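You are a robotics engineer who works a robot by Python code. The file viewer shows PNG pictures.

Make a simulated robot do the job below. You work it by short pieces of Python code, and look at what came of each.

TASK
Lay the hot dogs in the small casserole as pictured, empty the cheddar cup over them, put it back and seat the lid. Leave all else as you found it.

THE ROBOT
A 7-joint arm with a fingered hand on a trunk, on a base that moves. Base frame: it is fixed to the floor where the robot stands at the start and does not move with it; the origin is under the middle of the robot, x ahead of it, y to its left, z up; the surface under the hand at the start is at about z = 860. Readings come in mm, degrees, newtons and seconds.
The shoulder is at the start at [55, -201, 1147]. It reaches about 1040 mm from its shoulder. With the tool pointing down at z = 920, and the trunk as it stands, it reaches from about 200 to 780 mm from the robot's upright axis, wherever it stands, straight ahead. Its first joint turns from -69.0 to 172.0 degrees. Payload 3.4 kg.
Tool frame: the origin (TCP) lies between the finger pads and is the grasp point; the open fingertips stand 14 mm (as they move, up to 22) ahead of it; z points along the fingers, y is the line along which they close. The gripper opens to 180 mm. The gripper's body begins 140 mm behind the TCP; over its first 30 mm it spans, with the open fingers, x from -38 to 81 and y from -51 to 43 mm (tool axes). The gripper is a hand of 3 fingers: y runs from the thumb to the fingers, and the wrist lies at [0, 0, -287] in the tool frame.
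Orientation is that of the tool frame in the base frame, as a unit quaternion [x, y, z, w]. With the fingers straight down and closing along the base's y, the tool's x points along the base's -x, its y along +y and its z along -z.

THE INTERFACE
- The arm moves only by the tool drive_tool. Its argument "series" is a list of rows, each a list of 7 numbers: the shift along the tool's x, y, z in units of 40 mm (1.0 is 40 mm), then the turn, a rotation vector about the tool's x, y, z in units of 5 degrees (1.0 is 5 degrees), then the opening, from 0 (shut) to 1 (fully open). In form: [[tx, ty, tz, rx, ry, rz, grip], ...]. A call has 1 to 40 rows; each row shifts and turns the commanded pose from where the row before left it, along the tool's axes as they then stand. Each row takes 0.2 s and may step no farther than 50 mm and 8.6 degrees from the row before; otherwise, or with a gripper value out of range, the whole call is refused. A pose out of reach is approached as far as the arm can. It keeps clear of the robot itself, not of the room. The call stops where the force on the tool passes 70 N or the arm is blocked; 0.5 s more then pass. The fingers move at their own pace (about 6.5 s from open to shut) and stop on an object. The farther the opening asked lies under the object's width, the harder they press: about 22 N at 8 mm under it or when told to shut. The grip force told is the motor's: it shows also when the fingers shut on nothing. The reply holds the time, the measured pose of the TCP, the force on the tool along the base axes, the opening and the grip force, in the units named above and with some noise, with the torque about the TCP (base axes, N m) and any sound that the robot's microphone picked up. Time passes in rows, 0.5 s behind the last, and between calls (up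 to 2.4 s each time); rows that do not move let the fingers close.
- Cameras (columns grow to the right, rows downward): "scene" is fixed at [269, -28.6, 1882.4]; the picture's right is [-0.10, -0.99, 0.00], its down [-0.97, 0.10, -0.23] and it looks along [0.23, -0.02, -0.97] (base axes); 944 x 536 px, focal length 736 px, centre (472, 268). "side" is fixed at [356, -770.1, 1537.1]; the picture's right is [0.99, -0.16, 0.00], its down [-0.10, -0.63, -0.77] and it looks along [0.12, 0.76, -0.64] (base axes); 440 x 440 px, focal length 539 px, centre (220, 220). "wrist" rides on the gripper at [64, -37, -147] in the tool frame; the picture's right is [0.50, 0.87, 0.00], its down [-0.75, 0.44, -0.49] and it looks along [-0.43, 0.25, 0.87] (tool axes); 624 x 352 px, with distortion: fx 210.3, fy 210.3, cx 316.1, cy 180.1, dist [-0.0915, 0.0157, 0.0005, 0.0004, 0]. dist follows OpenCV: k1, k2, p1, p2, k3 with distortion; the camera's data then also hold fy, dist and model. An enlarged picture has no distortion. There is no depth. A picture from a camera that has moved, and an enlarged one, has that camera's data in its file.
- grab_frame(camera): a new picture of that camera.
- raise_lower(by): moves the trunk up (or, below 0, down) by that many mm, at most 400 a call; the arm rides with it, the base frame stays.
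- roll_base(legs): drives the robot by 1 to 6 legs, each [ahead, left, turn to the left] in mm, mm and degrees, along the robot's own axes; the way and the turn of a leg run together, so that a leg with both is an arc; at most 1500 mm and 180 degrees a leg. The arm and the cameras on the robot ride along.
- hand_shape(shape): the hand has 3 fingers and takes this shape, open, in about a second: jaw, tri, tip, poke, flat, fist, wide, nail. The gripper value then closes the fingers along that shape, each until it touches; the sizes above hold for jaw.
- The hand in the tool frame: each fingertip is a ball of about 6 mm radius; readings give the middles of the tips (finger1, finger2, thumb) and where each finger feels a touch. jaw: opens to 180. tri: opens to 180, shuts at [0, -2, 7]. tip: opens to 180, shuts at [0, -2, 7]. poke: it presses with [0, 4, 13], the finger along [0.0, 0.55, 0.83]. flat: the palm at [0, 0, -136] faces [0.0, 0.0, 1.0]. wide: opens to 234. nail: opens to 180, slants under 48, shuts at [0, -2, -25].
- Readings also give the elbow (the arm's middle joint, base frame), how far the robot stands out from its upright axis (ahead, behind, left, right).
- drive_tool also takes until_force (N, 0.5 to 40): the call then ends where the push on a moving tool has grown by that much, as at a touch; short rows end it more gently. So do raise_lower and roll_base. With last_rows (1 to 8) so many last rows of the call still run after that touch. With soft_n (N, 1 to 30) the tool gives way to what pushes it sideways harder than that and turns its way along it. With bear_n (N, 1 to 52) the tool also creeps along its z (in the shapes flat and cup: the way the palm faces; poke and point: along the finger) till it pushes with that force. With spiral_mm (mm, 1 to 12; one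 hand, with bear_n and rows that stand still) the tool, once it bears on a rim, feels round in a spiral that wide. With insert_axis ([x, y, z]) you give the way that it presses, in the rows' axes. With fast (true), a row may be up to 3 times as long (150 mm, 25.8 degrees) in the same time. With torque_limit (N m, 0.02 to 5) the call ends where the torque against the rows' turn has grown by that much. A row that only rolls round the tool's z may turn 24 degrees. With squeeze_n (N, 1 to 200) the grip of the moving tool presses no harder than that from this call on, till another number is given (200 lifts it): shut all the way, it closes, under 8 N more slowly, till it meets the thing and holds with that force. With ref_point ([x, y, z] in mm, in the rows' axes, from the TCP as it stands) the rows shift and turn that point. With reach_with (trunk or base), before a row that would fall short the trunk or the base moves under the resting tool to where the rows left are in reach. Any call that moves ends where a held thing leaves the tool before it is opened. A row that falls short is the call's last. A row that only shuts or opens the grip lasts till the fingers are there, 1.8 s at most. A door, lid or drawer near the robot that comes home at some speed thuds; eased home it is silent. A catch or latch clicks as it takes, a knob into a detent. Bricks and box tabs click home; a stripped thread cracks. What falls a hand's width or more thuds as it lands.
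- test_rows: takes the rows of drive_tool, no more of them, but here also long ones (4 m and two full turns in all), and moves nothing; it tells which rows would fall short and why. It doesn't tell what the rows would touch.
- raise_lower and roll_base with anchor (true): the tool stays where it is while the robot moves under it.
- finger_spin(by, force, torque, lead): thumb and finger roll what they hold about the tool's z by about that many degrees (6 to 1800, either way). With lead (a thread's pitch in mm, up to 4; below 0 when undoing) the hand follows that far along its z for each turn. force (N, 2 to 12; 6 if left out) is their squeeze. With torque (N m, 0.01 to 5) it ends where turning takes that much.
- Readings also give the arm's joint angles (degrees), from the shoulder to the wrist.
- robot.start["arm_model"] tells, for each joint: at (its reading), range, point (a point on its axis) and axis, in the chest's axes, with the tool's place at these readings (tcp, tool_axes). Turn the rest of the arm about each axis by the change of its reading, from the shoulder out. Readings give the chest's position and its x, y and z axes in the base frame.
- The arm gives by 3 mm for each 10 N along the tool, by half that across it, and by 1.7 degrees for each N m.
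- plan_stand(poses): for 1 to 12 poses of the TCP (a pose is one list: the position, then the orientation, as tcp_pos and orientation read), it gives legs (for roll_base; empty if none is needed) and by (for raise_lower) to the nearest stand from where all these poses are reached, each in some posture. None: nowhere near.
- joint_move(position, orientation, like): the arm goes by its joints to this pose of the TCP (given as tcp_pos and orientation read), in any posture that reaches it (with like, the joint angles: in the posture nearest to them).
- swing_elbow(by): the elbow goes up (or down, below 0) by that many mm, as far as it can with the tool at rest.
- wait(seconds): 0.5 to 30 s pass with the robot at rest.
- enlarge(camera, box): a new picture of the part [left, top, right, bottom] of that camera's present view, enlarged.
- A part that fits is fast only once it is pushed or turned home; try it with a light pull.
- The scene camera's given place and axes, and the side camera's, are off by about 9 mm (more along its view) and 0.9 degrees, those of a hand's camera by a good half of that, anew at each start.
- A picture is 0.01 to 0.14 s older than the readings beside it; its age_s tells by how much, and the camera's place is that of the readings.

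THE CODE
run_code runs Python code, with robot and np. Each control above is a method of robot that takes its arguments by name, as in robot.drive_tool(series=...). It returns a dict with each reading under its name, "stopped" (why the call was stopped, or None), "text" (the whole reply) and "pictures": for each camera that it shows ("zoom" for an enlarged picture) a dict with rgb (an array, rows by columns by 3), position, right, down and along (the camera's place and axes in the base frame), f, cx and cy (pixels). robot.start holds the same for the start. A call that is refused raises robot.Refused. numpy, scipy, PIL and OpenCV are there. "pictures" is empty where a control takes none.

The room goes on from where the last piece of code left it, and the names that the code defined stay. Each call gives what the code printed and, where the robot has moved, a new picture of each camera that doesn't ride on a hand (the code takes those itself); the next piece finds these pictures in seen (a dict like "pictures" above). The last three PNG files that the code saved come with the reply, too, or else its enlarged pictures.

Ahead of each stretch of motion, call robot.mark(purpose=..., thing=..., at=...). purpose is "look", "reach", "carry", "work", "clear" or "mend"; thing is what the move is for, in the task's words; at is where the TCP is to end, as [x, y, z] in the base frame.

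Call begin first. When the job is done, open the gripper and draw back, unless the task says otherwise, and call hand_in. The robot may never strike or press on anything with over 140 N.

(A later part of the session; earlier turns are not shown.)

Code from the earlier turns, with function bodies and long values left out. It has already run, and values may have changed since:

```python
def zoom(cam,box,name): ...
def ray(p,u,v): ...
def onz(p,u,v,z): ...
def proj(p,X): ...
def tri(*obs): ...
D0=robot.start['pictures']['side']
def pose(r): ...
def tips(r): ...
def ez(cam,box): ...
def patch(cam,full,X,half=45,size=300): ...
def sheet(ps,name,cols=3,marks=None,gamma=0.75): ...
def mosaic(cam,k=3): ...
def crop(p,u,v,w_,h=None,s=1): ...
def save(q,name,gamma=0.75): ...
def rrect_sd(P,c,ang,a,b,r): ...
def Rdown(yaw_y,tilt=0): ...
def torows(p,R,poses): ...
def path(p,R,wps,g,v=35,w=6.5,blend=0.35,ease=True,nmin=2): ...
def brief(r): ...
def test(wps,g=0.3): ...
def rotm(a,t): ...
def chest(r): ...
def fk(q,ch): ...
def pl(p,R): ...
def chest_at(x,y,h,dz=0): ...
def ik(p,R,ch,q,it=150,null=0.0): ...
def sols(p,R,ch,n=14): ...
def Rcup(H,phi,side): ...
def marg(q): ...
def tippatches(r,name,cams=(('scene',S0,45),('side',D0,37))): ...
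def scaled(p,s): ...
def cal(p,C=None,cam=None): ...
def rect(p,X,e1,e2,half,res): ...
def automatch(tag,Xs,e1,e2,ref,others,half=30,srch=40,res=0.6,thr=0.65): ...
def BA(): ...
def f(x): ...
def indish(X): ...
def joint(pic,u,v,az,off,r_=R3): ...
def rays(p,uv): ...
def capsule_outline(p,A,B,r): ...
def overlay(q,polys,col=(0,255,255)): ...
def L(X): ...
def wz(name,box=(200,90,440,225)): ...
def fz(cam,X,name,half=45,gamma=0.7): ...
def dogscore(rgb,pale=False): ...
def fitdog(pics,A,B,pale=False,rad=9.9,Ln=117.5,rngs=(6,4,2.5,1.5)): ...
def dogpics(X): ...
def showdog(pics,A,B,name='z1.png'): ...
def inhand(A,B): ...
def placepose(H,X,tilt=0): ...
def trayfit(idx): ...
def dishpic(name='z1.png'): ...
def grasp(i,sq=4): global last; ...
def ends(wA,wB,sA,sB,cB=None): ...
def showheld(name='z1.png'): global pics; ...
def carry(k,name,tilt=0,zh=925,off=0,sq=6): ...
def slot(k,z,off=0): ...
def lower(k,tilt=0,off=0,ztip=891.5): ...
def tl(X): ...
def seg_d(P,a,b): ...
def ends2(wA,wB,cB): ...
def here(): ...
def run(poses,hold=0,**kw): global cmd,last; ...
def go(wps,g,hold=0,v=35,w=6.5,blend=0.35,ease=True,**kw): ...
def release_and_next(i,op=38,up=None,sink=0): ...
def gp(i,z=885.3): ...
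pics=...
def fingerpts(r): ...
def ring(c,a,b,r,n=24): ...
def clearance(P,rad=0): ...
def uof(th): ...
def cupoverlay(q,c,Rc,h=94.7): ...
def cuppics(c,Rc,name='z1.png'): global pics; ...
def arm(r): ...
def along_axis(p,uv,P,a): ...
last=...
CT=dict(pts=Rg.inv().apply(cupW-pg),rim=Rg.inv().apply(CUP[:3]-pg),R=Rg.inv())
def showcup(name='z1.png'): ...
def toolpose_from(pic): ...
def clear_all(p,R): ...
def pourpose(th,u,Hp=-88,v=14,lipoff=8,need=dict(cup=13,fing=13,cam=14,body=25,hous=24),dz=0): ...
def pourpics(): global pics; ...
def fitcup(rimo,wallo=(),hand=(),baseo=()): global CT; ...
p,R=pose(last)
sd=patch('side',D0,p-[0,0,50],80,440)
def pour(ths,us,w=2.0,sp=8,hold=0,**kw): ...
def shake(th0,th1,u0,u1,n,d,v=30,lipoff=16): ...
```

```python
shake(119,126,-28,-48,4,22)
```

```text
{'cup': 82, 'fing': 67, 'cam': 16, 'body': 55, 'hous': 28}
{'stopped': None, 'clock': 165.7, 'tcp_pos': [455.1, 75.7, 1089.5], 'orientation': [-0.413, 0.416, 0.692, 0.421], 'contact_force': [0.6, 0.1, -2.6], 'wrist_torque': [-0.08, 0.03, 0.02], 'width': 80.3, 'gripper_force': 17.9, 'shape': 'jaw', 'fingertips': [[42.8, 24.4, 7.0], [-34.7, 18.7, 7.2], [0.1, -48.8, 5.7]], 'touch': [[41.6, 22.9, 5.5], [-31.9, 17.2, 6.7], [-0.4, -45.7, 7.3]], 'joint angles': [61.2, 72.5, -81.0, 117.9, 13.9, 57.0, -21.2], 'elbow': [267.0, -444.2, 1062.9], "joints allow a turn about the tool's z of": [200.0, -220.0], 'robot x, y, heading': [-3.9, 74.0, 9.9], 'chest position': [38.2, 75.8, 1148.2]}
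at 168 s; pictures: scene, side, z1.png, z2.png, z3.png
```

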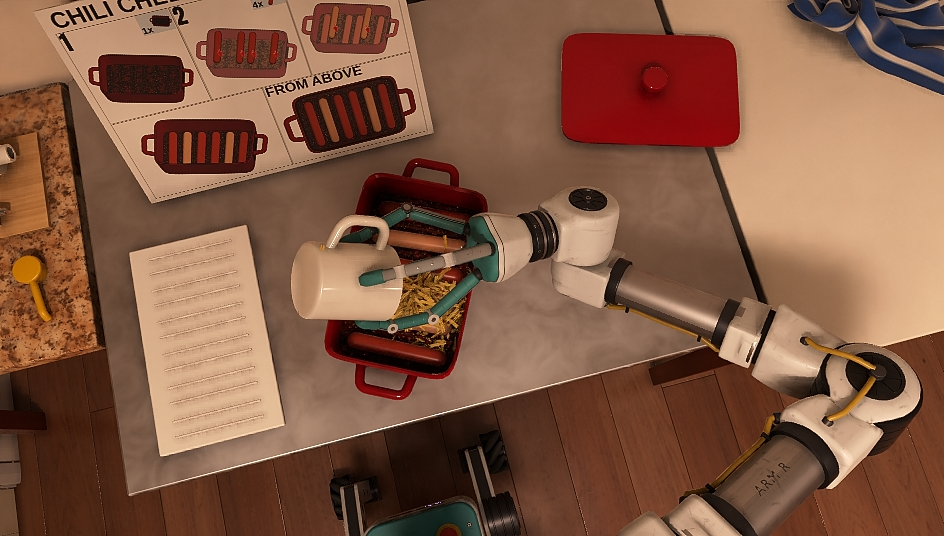

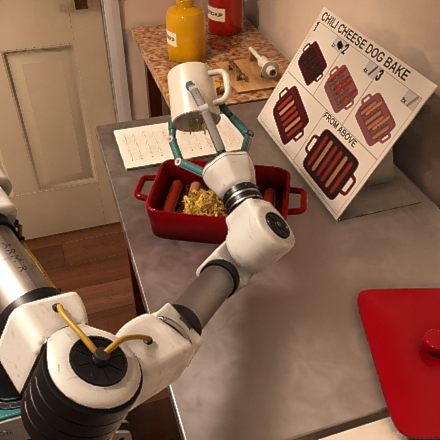

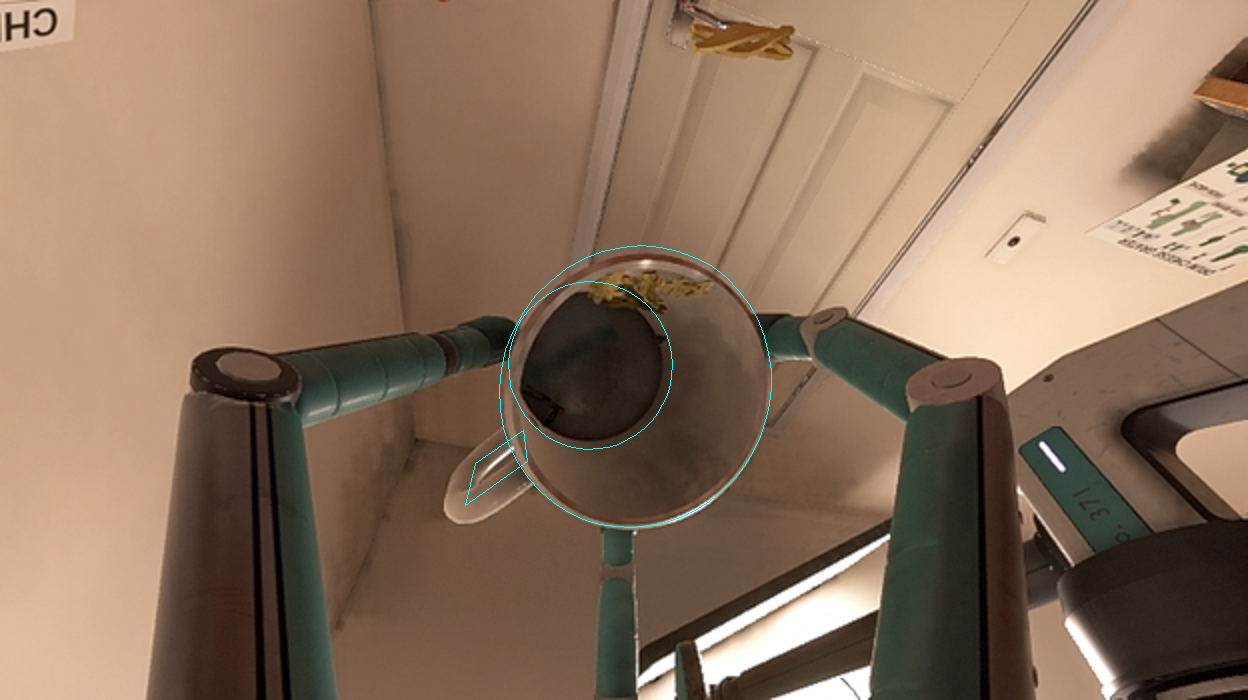

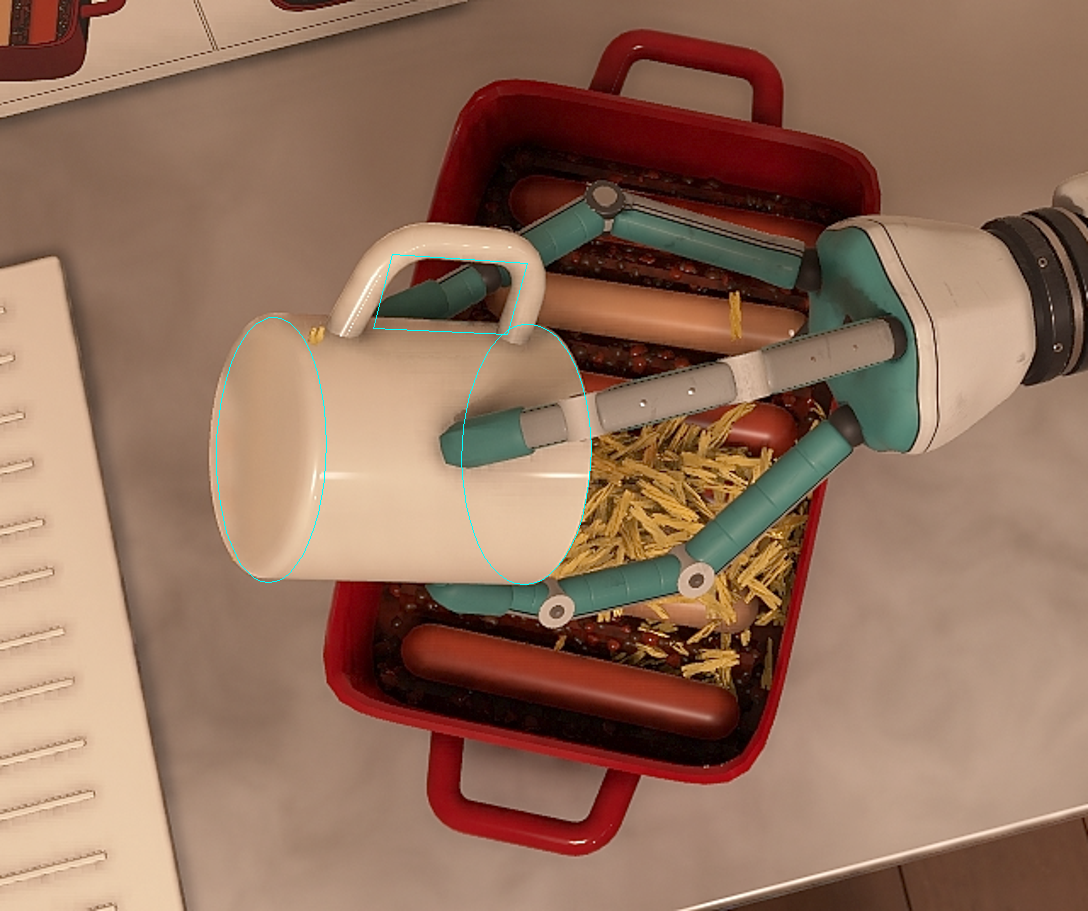

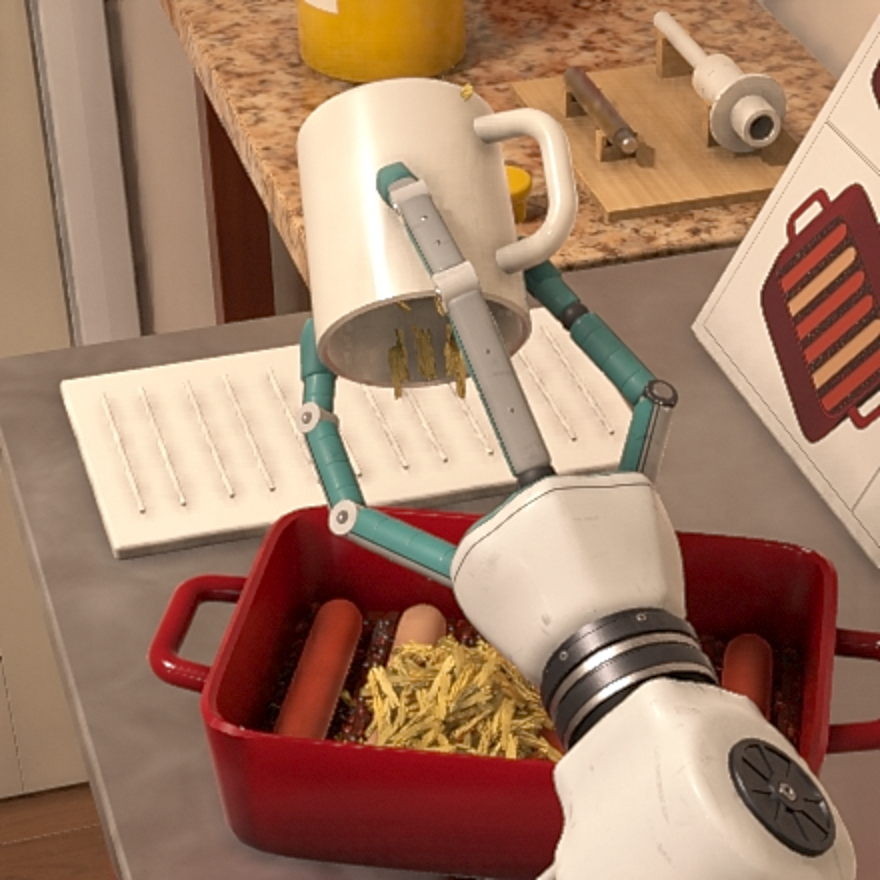

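```python
hp=np.array([np.cos(np.radians(-88)),np.sin(np.radians(-88)),0])
P=path(*here(),[pourpose(127,48,v=26,lipoff=16,dz=3)],0,v=22)
n=4
for i in range(2*n+1):
    s=(i+1)/(2*n+1);p,R=pourpose(127+8*min(1,1.3*s),48+14*s,v=24,lipoff=16,dz=3)
    P.append((p+(hp*11*(1 if i%2==0 else -1) if i<2*n else 0),R,0))
print({k:round(min(clear_all(a,b)[k] for a,b,_ in P)) for k in('cup','fing','cam','body','hous')})
q,ok,el=ik(P[-1][0],P[-1][1],chest(last),last['joint angles'],60);t,Q,pts,axs=fk(q,chest(last));cap=pts[5]-105*axs[5];print(ok,q.round(),'cap',cap,'wrist',pts[5])
if ok and cap[0]<600 and cap[2]>895:
    robot.mark(purpose='work',thing='cheddar cup',at=L(P[-1][0]));run(P,hold=3)
    pourpics();p,R=pose(last);sd=patch('side',D0,p-[0,0,100],110,440);sd['cam']='side';save(scaled(sd,2),'z3.png')
```

```text
{'cup': 101, 'fing': 74, 'cam': 17, 'body': 57, 'hous': 27}
True [ 66.  63. -79.  95.  19.  73. -15.] cap [ 567.928 -189.398  916.249] wrist [ 625.292 -218.325  999.303]
{'stopped': None, 'clock': 173.0, 'tcp_pos': [560.0, 29.7, 1129.5], 'orientation': [-0.377, 0.36, 0.725, 0.45], 'contact_force': [1.1, 0.6, -3.2], 'mean force': [-0.01, -0.31, -2.34], 'wrist_torque': [-0.08, 0.02, 0.0], 'width': 80.1, 'gripper_force': 18.1, 'shape': 'jaw', 'fingertips': [[42.4, 26.6, 7.7], [-34.7, 18.7, 7.2], [0.1, -48.8, 5.7]], 'touch': [[41.0, 23.8, 6.8], [-32.2, 17.5, 7.1], [-0.1, -44.0, 6.6]], 'joint angles': [64.5, 63.6, -76.9, 97.0, 18.7, 72.0, -15.2], 'elbow': [314.8, -410.5, 1046.2], "joints allow a turn about the tool's z of": [200.0, -220.0], 'robot x, y, heading': [-4.0, 74.0, 9.9], 'chest position': [38.6, 75.1, 1147.7]}
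at 176 s; pictures: scene, side, z1.png, z2.png, z3.png
```

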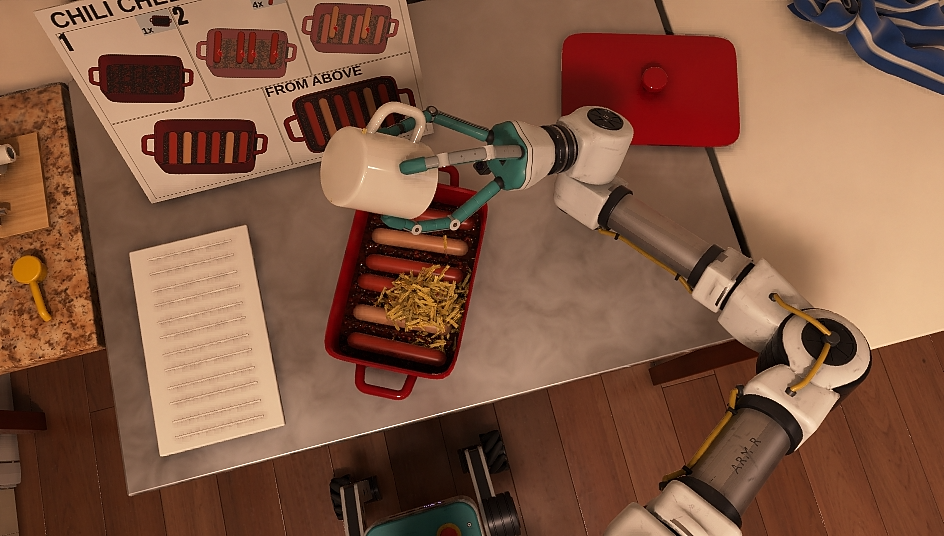

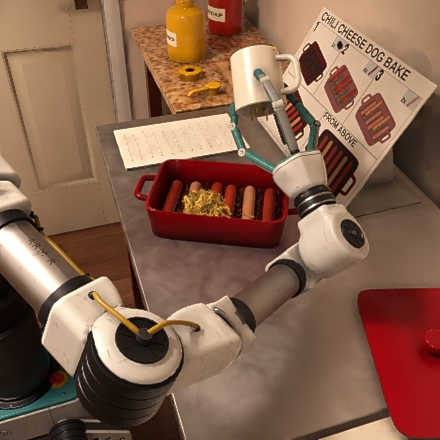

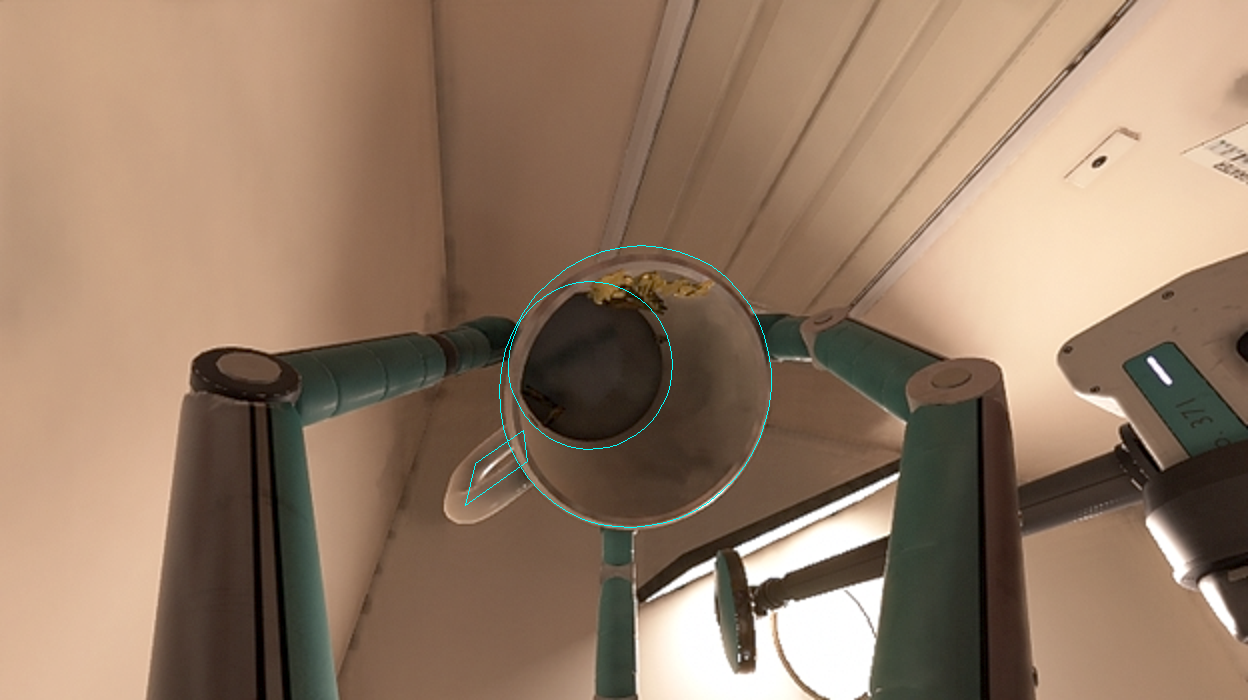

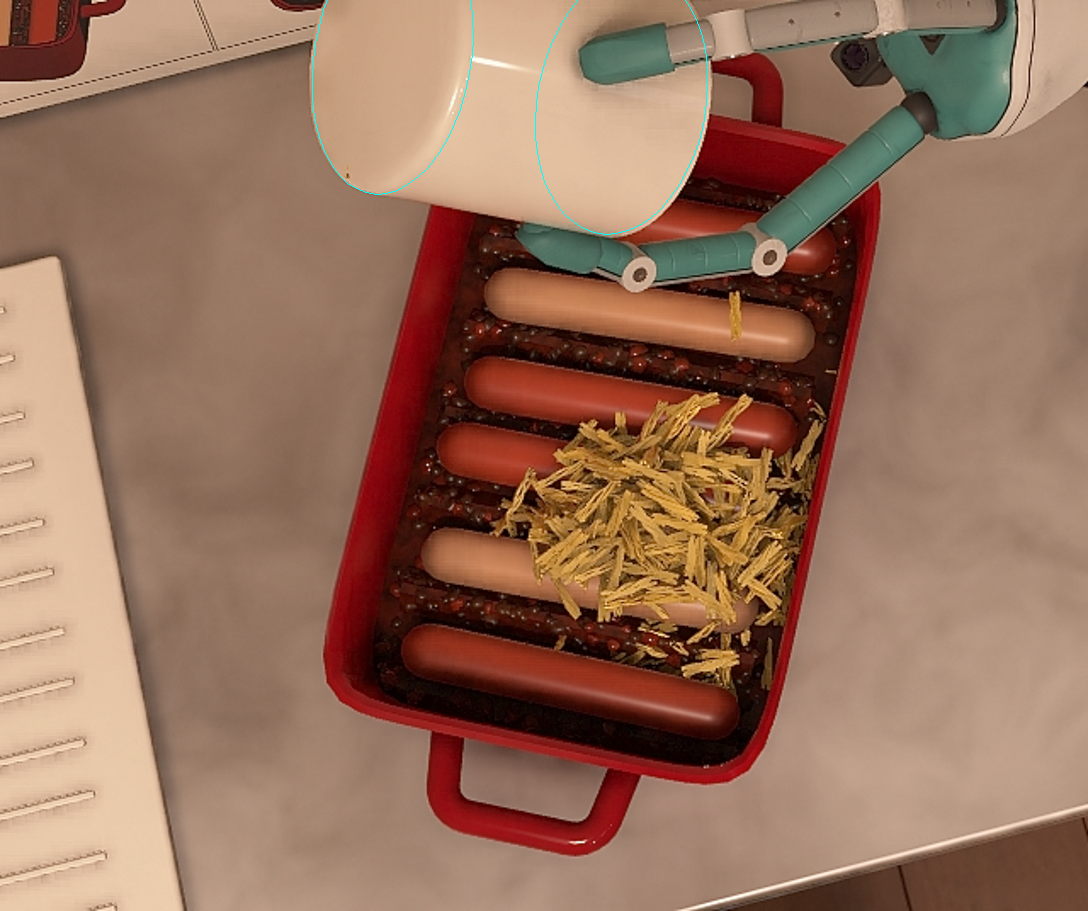

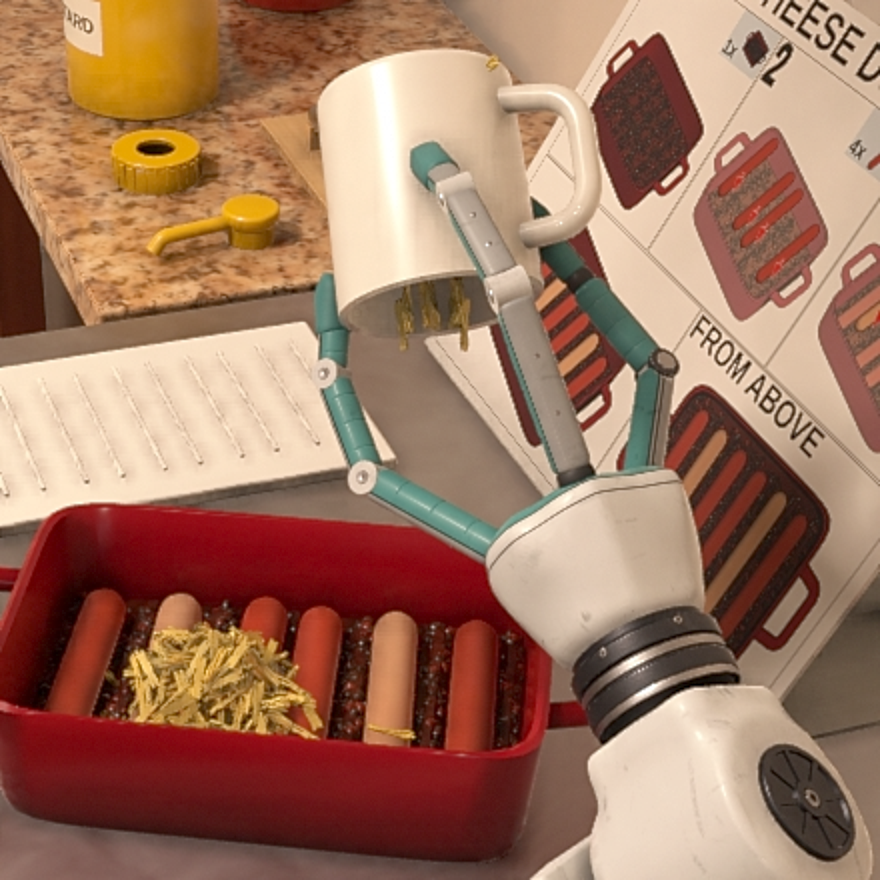

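```python
a=ez('wrist',[255,95,385,168]);a['cam']='wrist';save(scaled(a,2),'z1.png',0.55)
a=ez('wrist',[215,98,425,217]);a['cam']='wrist';save(scaled(a,2),'z2.png',0.5)
p,R=pose(last);sd=patch('side',D0,p+R.apply(CT['rim']),37,440);sd['cam']='side';save(scaled(sd,2),'z3.png')
q=np.array(last['joint angles'])
for th in(135,142,150,158,165):
    p,R=pourpose(th,50,v=20,lipoff=16,dz=3);q,ok,el=ik(p,R,chest(last),q,60);t,Q,pts,axs=fk(q,chest(last))
    c=p+R.apply(CT['rim']);print(th,p.round(),ok,q.round(),el.round(),'cap',(pts[5]-105*axs[5]).round(),'rim',indish(c),'cam',indish(p+R.apply([64,-37,-147])),'palm',indish(p+R.apply([0,0,-136])),'f1 knuckle',indish(p+R.apply([58,34,-78])),{k:round(v) for k,v in clear_all(p,R).items()})
```

```text
135 [ 548.   29. 1130.] True [ 64.  65. -77.  98.  19.  72. -16.] [ 309. -415. 1047.] cap [ 555. -190.  917.] rim [  59.2   -6.7 1104.3] cam [ 125.1  -65.4 1000.4] palm [ 117.3  -96.2 1068.1] f1 knuckle [  39.8  -56.7 1050.3] {'cup': 143, 'fing': 95, 'cam': 39, 'body': 64, 'hous': 27}
142 [ 549.   22. 1160.] True [ 62.  64. -75. 100.  24.  73. -19.] [ 312. -411. 1041.] cap [ 550. -171.  923.] rim [  60.3   -9.8 1132.6] cam [ 121.9  -55.9 1020.2] palm [ 116.7  -94.4 1084.1] f1 knuckle [  38.6  -53.2 1074.1] {'cup': 175, 'fing': 107, 'cam': 57, 'body': 62, 'hous': 28}
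150 [ 549.   15. 1191.] True [ 61.  62. -72. 102.  30.  75. -22.] [ 317. -404. 1032.] cap [ 544. -147.  932.] rim [  61.3  -12.8 1162. ] cam [ 117.6  -43.5 1041.8] palm [ 115.2  -90.  1100.3] f1 knuckle [  36.9  -48.2 1099.3] {'cup': 209, 'fing': 119, 'cam': 77, 'body': 61, 'hous': 28}
158 [ 549.    9. 1217.] True [ 60.  60. -70. 103.  35.  76. -26.] [ 324. -394. 1021.] cap [ 538. -120.  940.] rim [  62.1  -15.1 1188. ] cam [ 112.8  -29.6 1062.4] palm [ 112.9  -83.4 1114.2] f1 knuckle [  34.7  -42.  1122.3] {'cup': 241, 'fing': 132, 'cam': 96, 'body': 60, 'hous': 28}
165 [ 549.    4. 1237.] True [ 59.  57. -68. 104.  39.  77. -29.] [ 331. -382. 1011.] cap [533. -95. 948.] rim [  62.6  -16.5 1207.4] cam [ 108.2  -16.3 1079. ] palm [ 110.3  -75.8 1124.3] f1 knuckle [  32.6  -35.8 1140.1] {'cup': 265, 'fing': 141, 'cam': 113, 'body': 46, 'hous': 27}
at 180 s; pictures: z1.png, z2.png, z3.png
```

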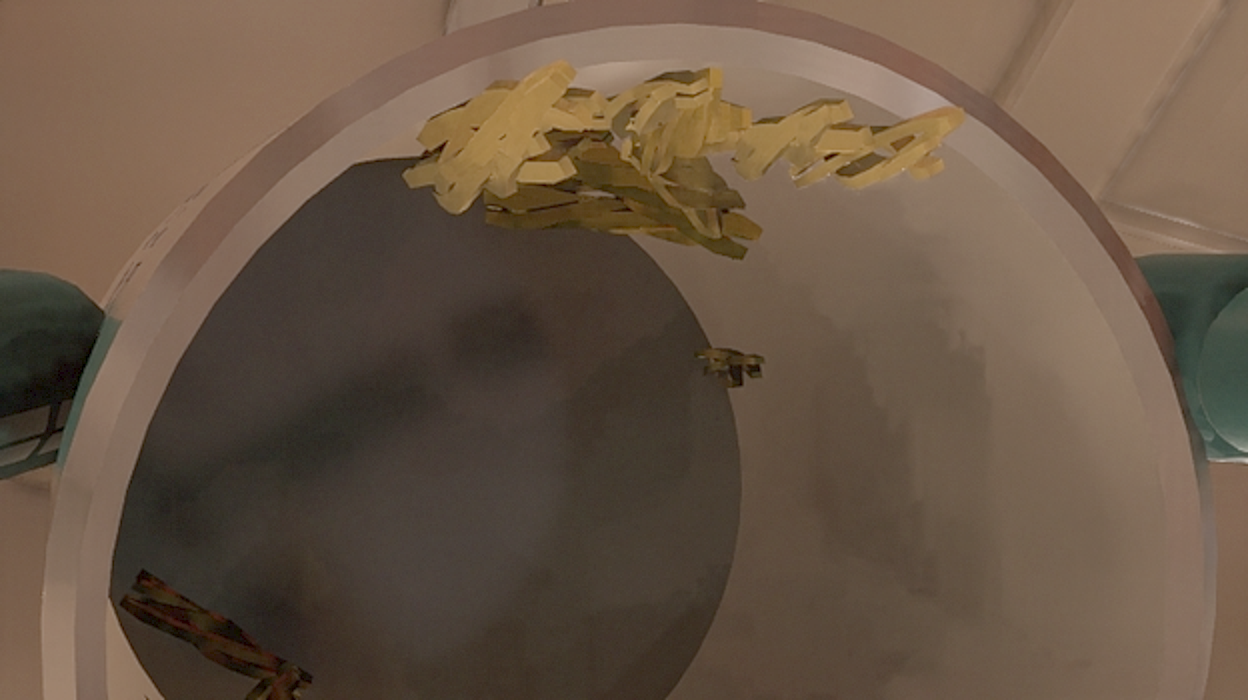

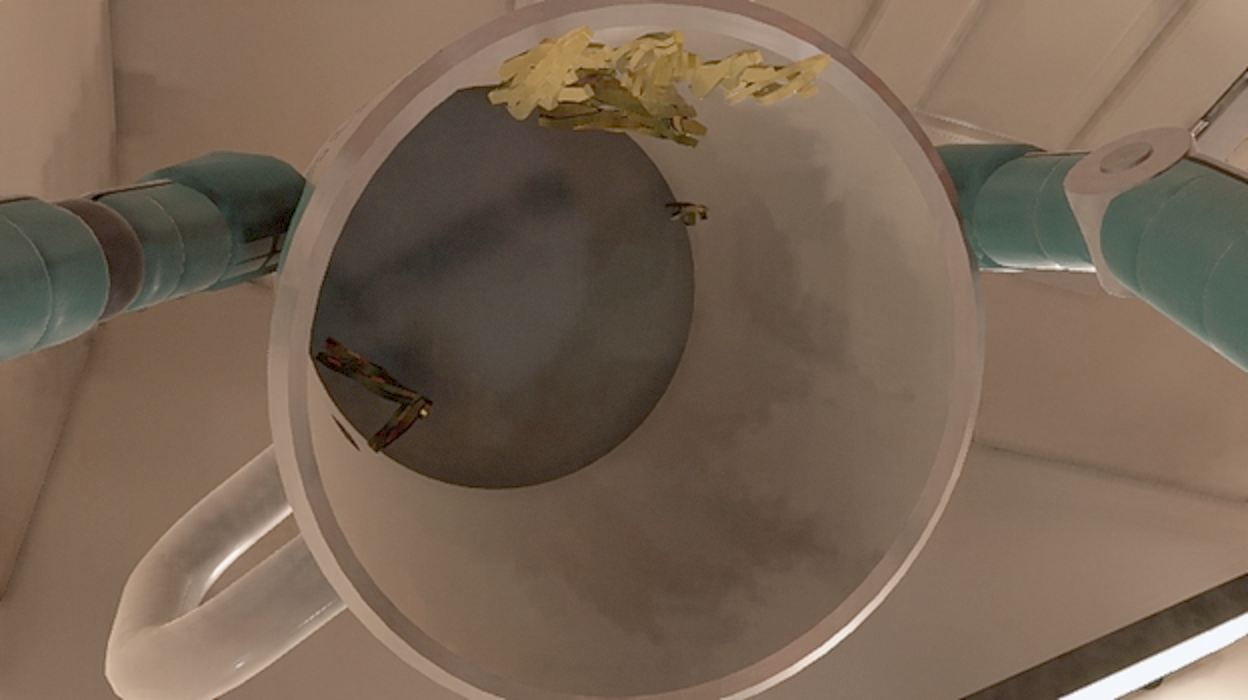

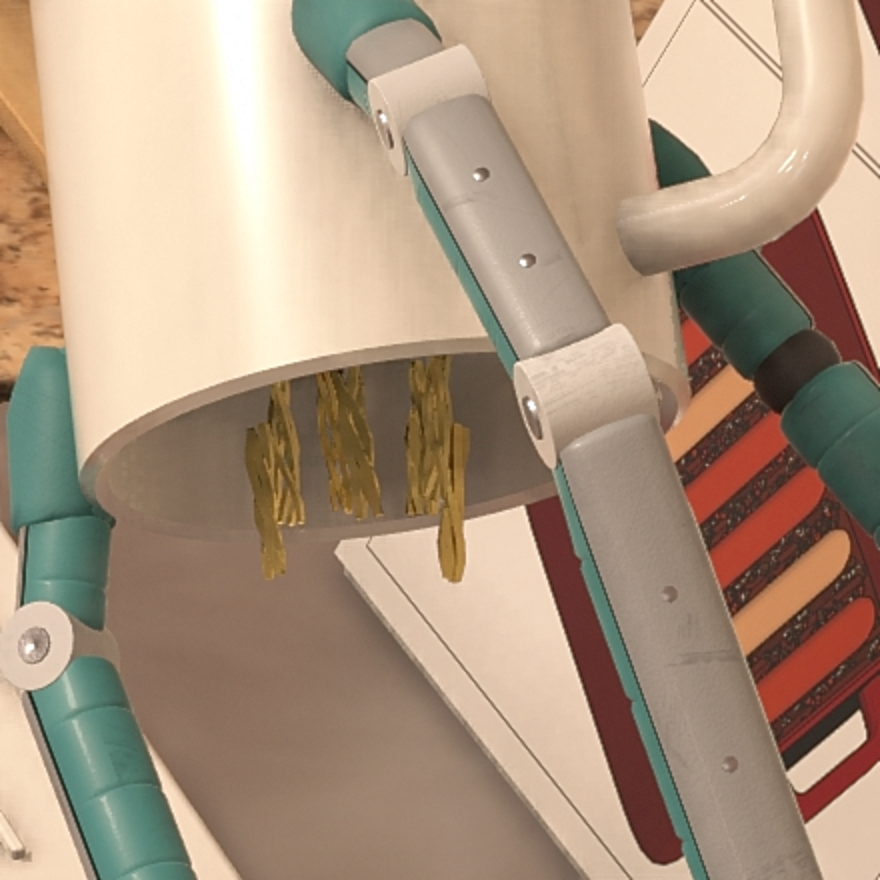

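```python
P=path(*here(),[pourpose(143,52,v=20,lipoff=16,dz=3),pourpose(153,48,v=16,lipoff=16,dz=3)],0,v=14,w=3,blend=0.45)
p,R,_=P[-1]
for i in range(7): P.append((p+(hp*16*(1 if i%2==0 else -1) if i<6 else 0),R,0))
print({k:round(min(clear_all(a,b)[k] for a,b,_ in P)) for k in('cup','fing','cam','body','hous')})
t=robot.test_rows(series=torows(*here(),P))['text'];print(t)
def inside():
    global pics
    a=ez('wrist',[215,98,425,217]);a['cam']='wrist';save(scaled(a,1.5),'z1.png',0.5);pics=[a]
    s=ez('scene',[130,120,700,444]);save(s,'z2.png')
    sd=ez('side',[100,0,380,280]);save(scaled(sd,2),'z3.png')
if t.startswith('every'):
    robot.mark(purpose='work',thing='cheddar cup',at=L(p));run(P,hold=3)
    pts,axs=arm(last);print('cap',pts[5]-105*axs[5]);inside()
```

```text
{'cup': 147, 'fing': 95, 'cam': 41, 'body': 60, 'hous': 26}
every row is in reach
fingertips at the last pose, as now bent (base frame): [[506.0, 32.0, 1178.0], [538.0, -14.0, 1233.0], [588.0, 32.0, 1202.0]]
{'stopped': None, 'clock': 187.3, 'tcp_pos': [546.1, 8.8, 1203.0], 'orientation': [-0.297, 0.247, 0.775, 0.499], 'contact_force': [-0.6, 0.1, -2.9], 'mean force': [-0.02, -0.3, -2.83], 'wrist_torque': [-0.04, -0.01, 0.0], 'width': 80.0, 'gripper_force': 18.0, 'shape': 'jaw', 'fingertips': [[42.4, 26.6, 7.7], [-34.7, 18.7, 7.2], [-0.1, -47.8, 6.2]], 'touch': [[41.0, 23.4, 5.4], [-31.9, 17.6, 7.4], [-0.1, -43.7, 5.6]], 'joint angles': [61.3, 62.3, -72.5, 104.1, 32.4, 74.5, -24.5], 'elbow': [314.9, -402.7, 1034.9], "joints allow a turn about the tool's z of": [210.0, -220.0], 'robot x, y, heading': [-4.0, 74.0, 9.9], 'chest position': [38.4, 75.3, 1148.1]}
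cap [ 537.848 -144.573  938.592]
at 190 s; pictures: scene, side, z1.png, z2.png, z3.png
```

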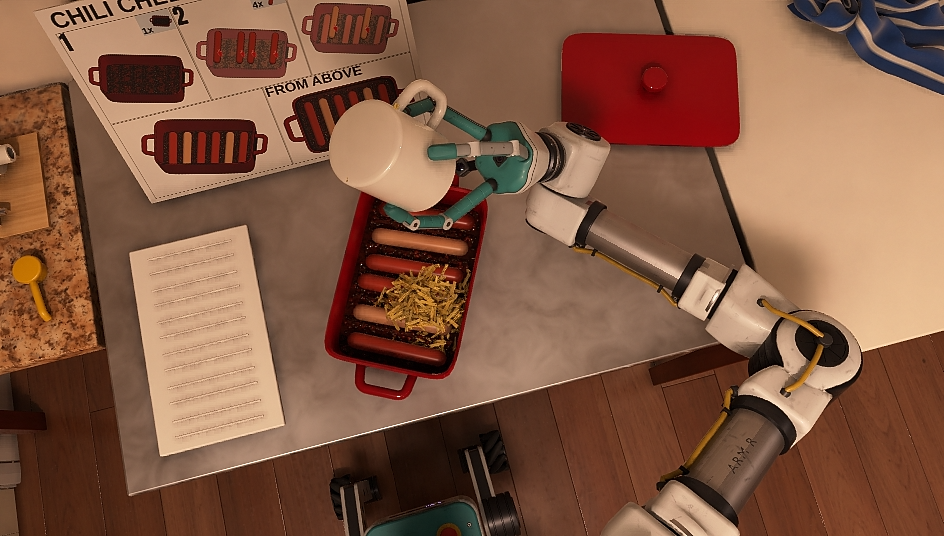

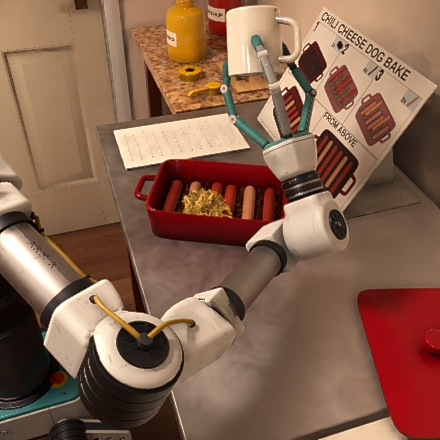

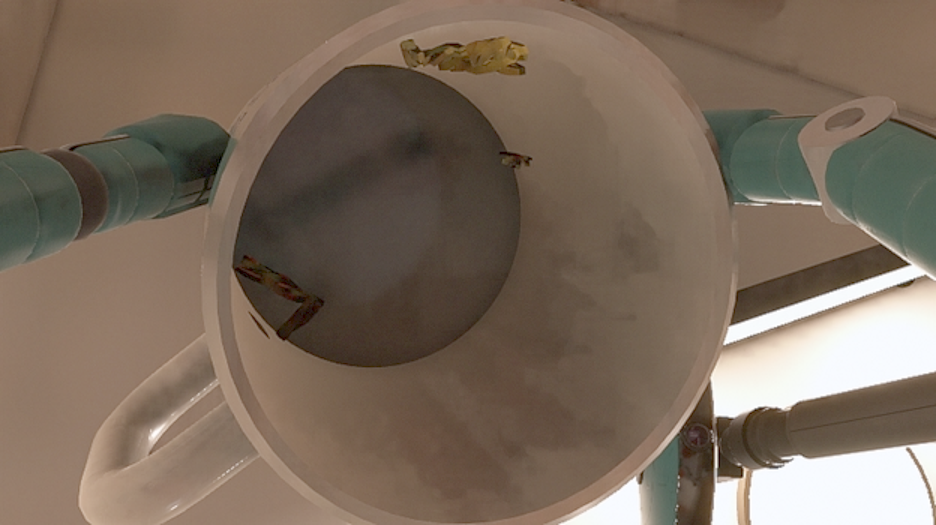

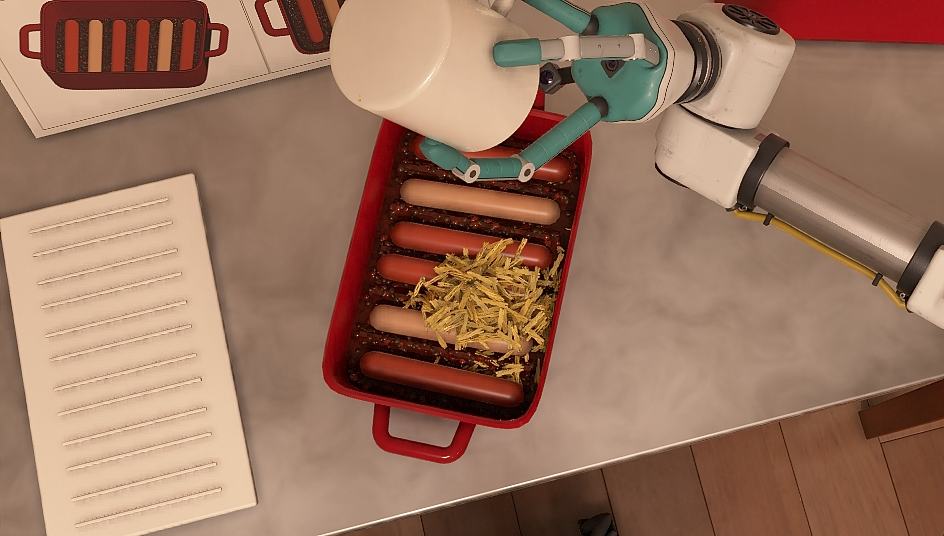

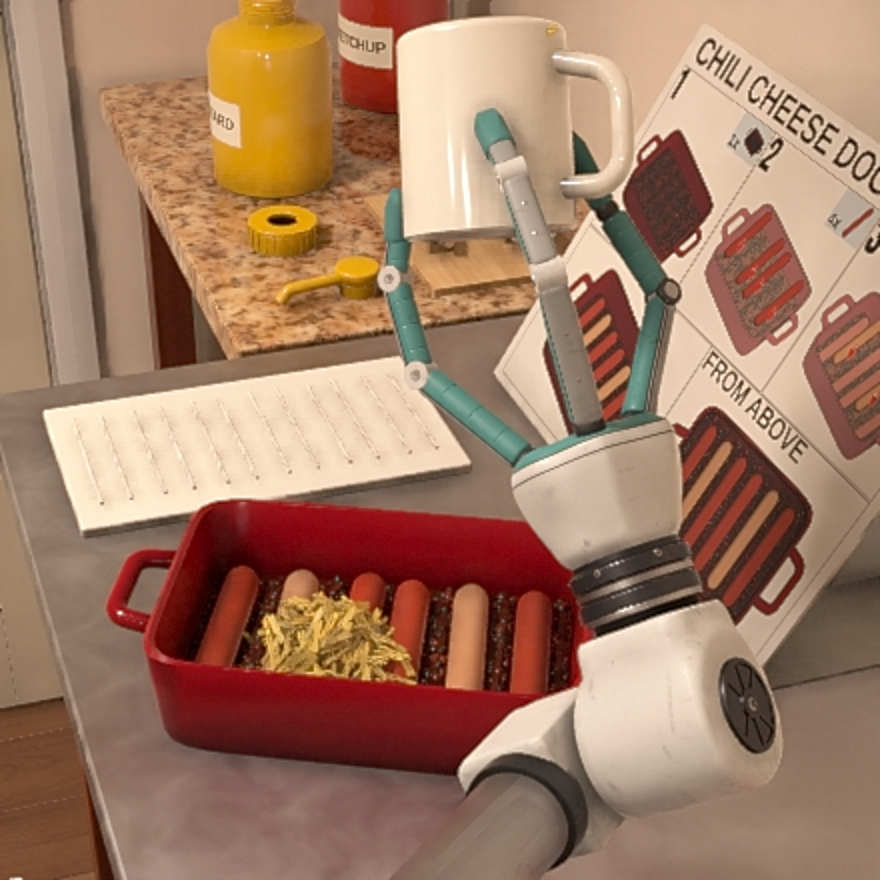

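```python
s=ez('scene',[330,185,520,293]);save(s,'z1.png',0.55)
sd=ez('side',[205,155,305,255]);save(scaled(sd,2),'z2.png',0.55)
a=robot.grab_frame(camera='wrist')['pictures']['wrist'];save(scaled(a,2),'z3.png')
```

```text
at 195 s; pictures: z1.png, z2.png, z3.png
```

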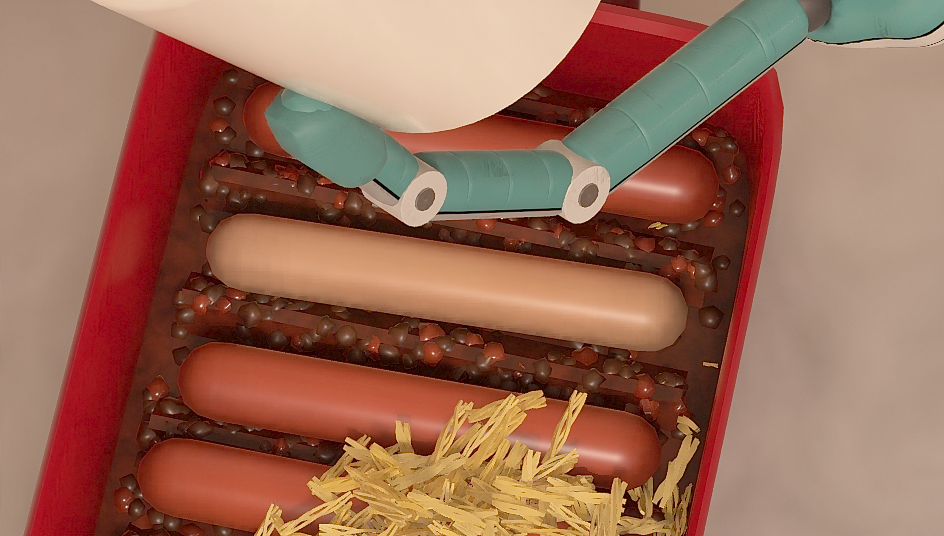

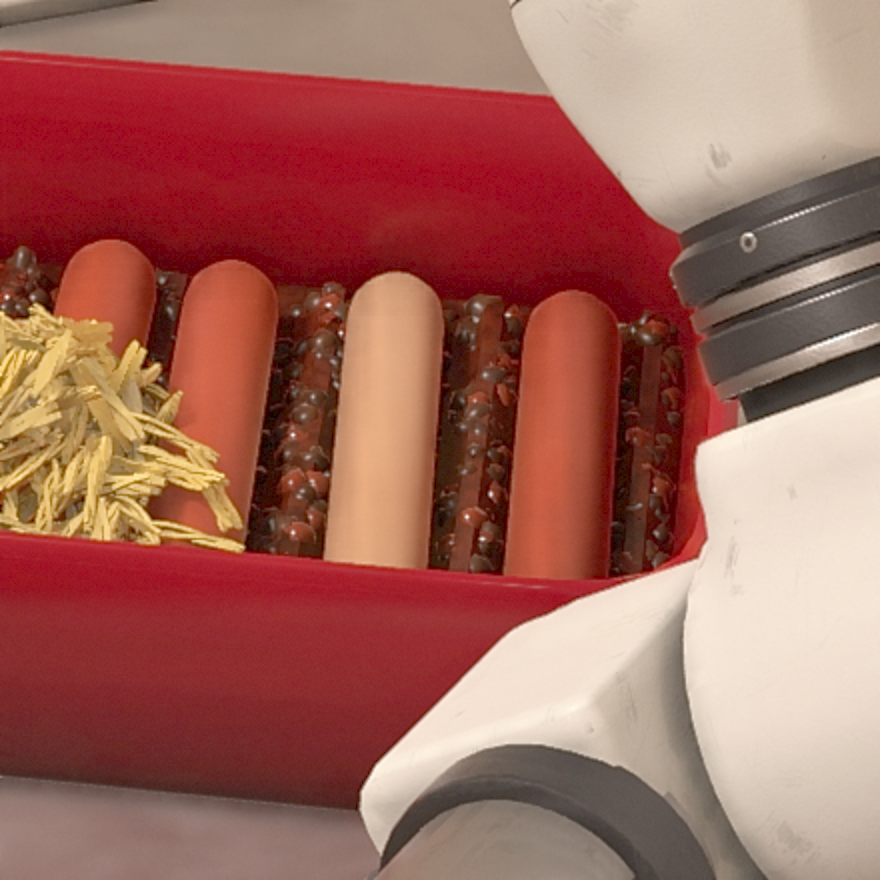

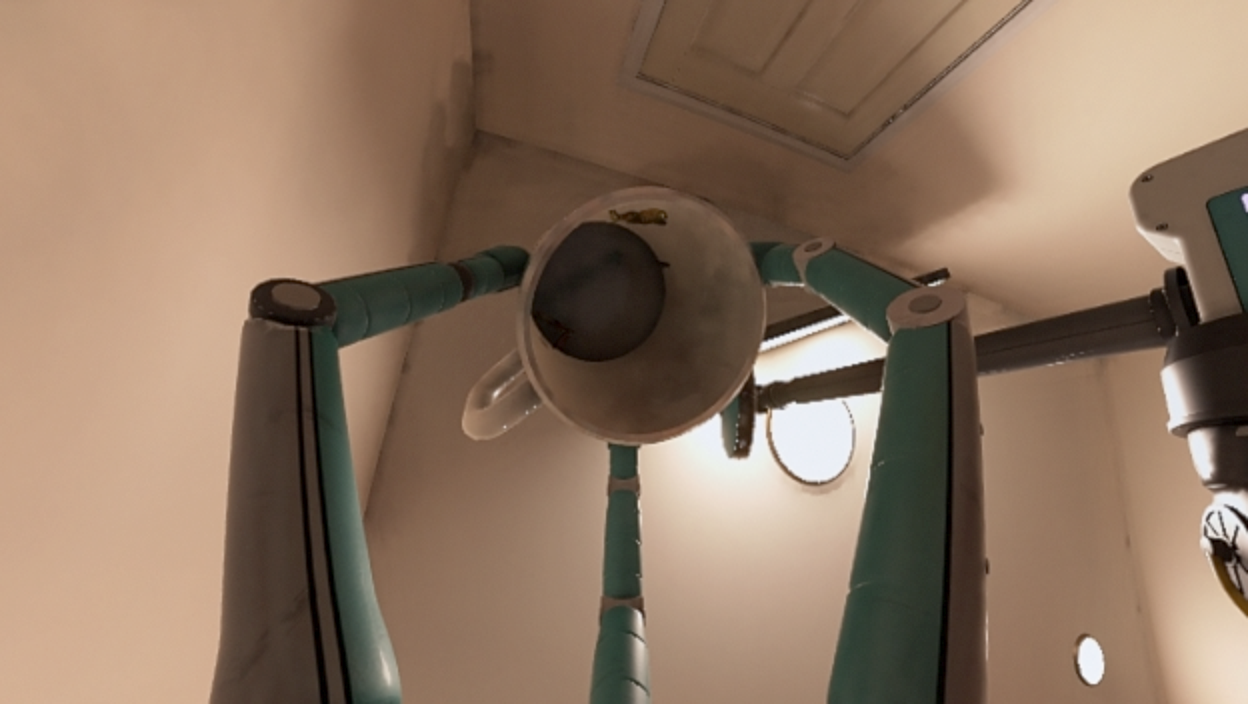

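```python
P=path(*here(),[pourpose(158,45,v=16,lipoff=16,dz=3)],0,v=14,w=3)
p,R,_=P[-1]
for i in range(7): P.append((p+(hp*18*(1 if i%2==0 else -1) if i<6 else 0),R,0))
print({k:round(min(clear_all(a,b)[k] for a,b,_ in P)) for k in('cup','fing','cam','body','hous')})
def housing_clear(p,R,q):
    q,ok,el=ik(p,R,chest(last),q,60);t,Q,pts,axs=fk(q,chest(last));a=axs[4];b=np.cross(axs[5],a)
    return clearance(np.concatenate([ring(pts[5]-d*axs[5],a,b,42) for d in(105,70,35)]))
hc=min(housing_clear(a,b,last['joint angles']) for a,b,_ in P);print('housing',hc)
if hc>10:
    robot.mark(purpose='work',thing='cheddar cup',at=L(p));run(P,hold=2);inside()
```

```text
{'cup': 226, 'fing': 127, 'cam': 87, 'body': 50, 'hous': 28}
housing 5.463625310033434
at 195 s; pictures: none, as the robot has not moved
```

```python
print('now',housing_clear(*here(),last['joint angles']))
P=path(*here(),[pourpose(157,45,v=14,lipoff=16,dz=20)],0,v=14,w=3)
p,R,_=P[-1]
for i in range(7): P.append((p+(hp*18*(1 if i%2==0 else -1) if i<6 else 0),R,0))
hc=min(housing_clear(a,b,last['joint angles']) for a,b,_ in P);print('housing',hc)
if hc>14:
    robot.mark(purpose='work',thing='cheddar cup',at=L(p));run(P,hold=2);inside()
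```

```text
now 32.261668817504564
housing 15.803519603495042
{'stopped': None, 'clock': 198.1, 'tcp_pos': [541.4, 6.5, 1231.5], 'orientation': [-0.283, 0.22, 0.783, 0.509], 'contact_force': [-0.2, -0.1, -2.4], 'mean force': [-0.08, -0.42, -2.41], 'wrist_torque': [-0.05, 0.0, 0.03], 'width': 80.0, 'gripper_force': 17.7, 'shape': 'jaw', 'fingertips': [[43.0, 25.0, 6.8], [-35.6, 19.9, 7.4], [-0.1, -47.8, 6.2]], 'touch': [[40.9, 22.8, 6.1], [-31.4, 17.8, 7.2], [-0.3, -43.7, 5.2]], 'joint angles': [61.4, 61.8, -70.3, 106.4, 35.4, 73.6, -25.8], 'elbow': [316.7, -403.5, 1033.5], "joints allow a turn about the tool's z of": [210.0, -220.0], 'robot x, y, heading': [-3.9, 74.0, 9.9], 'chest position': [37.5, 75.2, 1149.2]}
at 199 s; pictures: scene, side, z1.png, z2.png, z3.png
```

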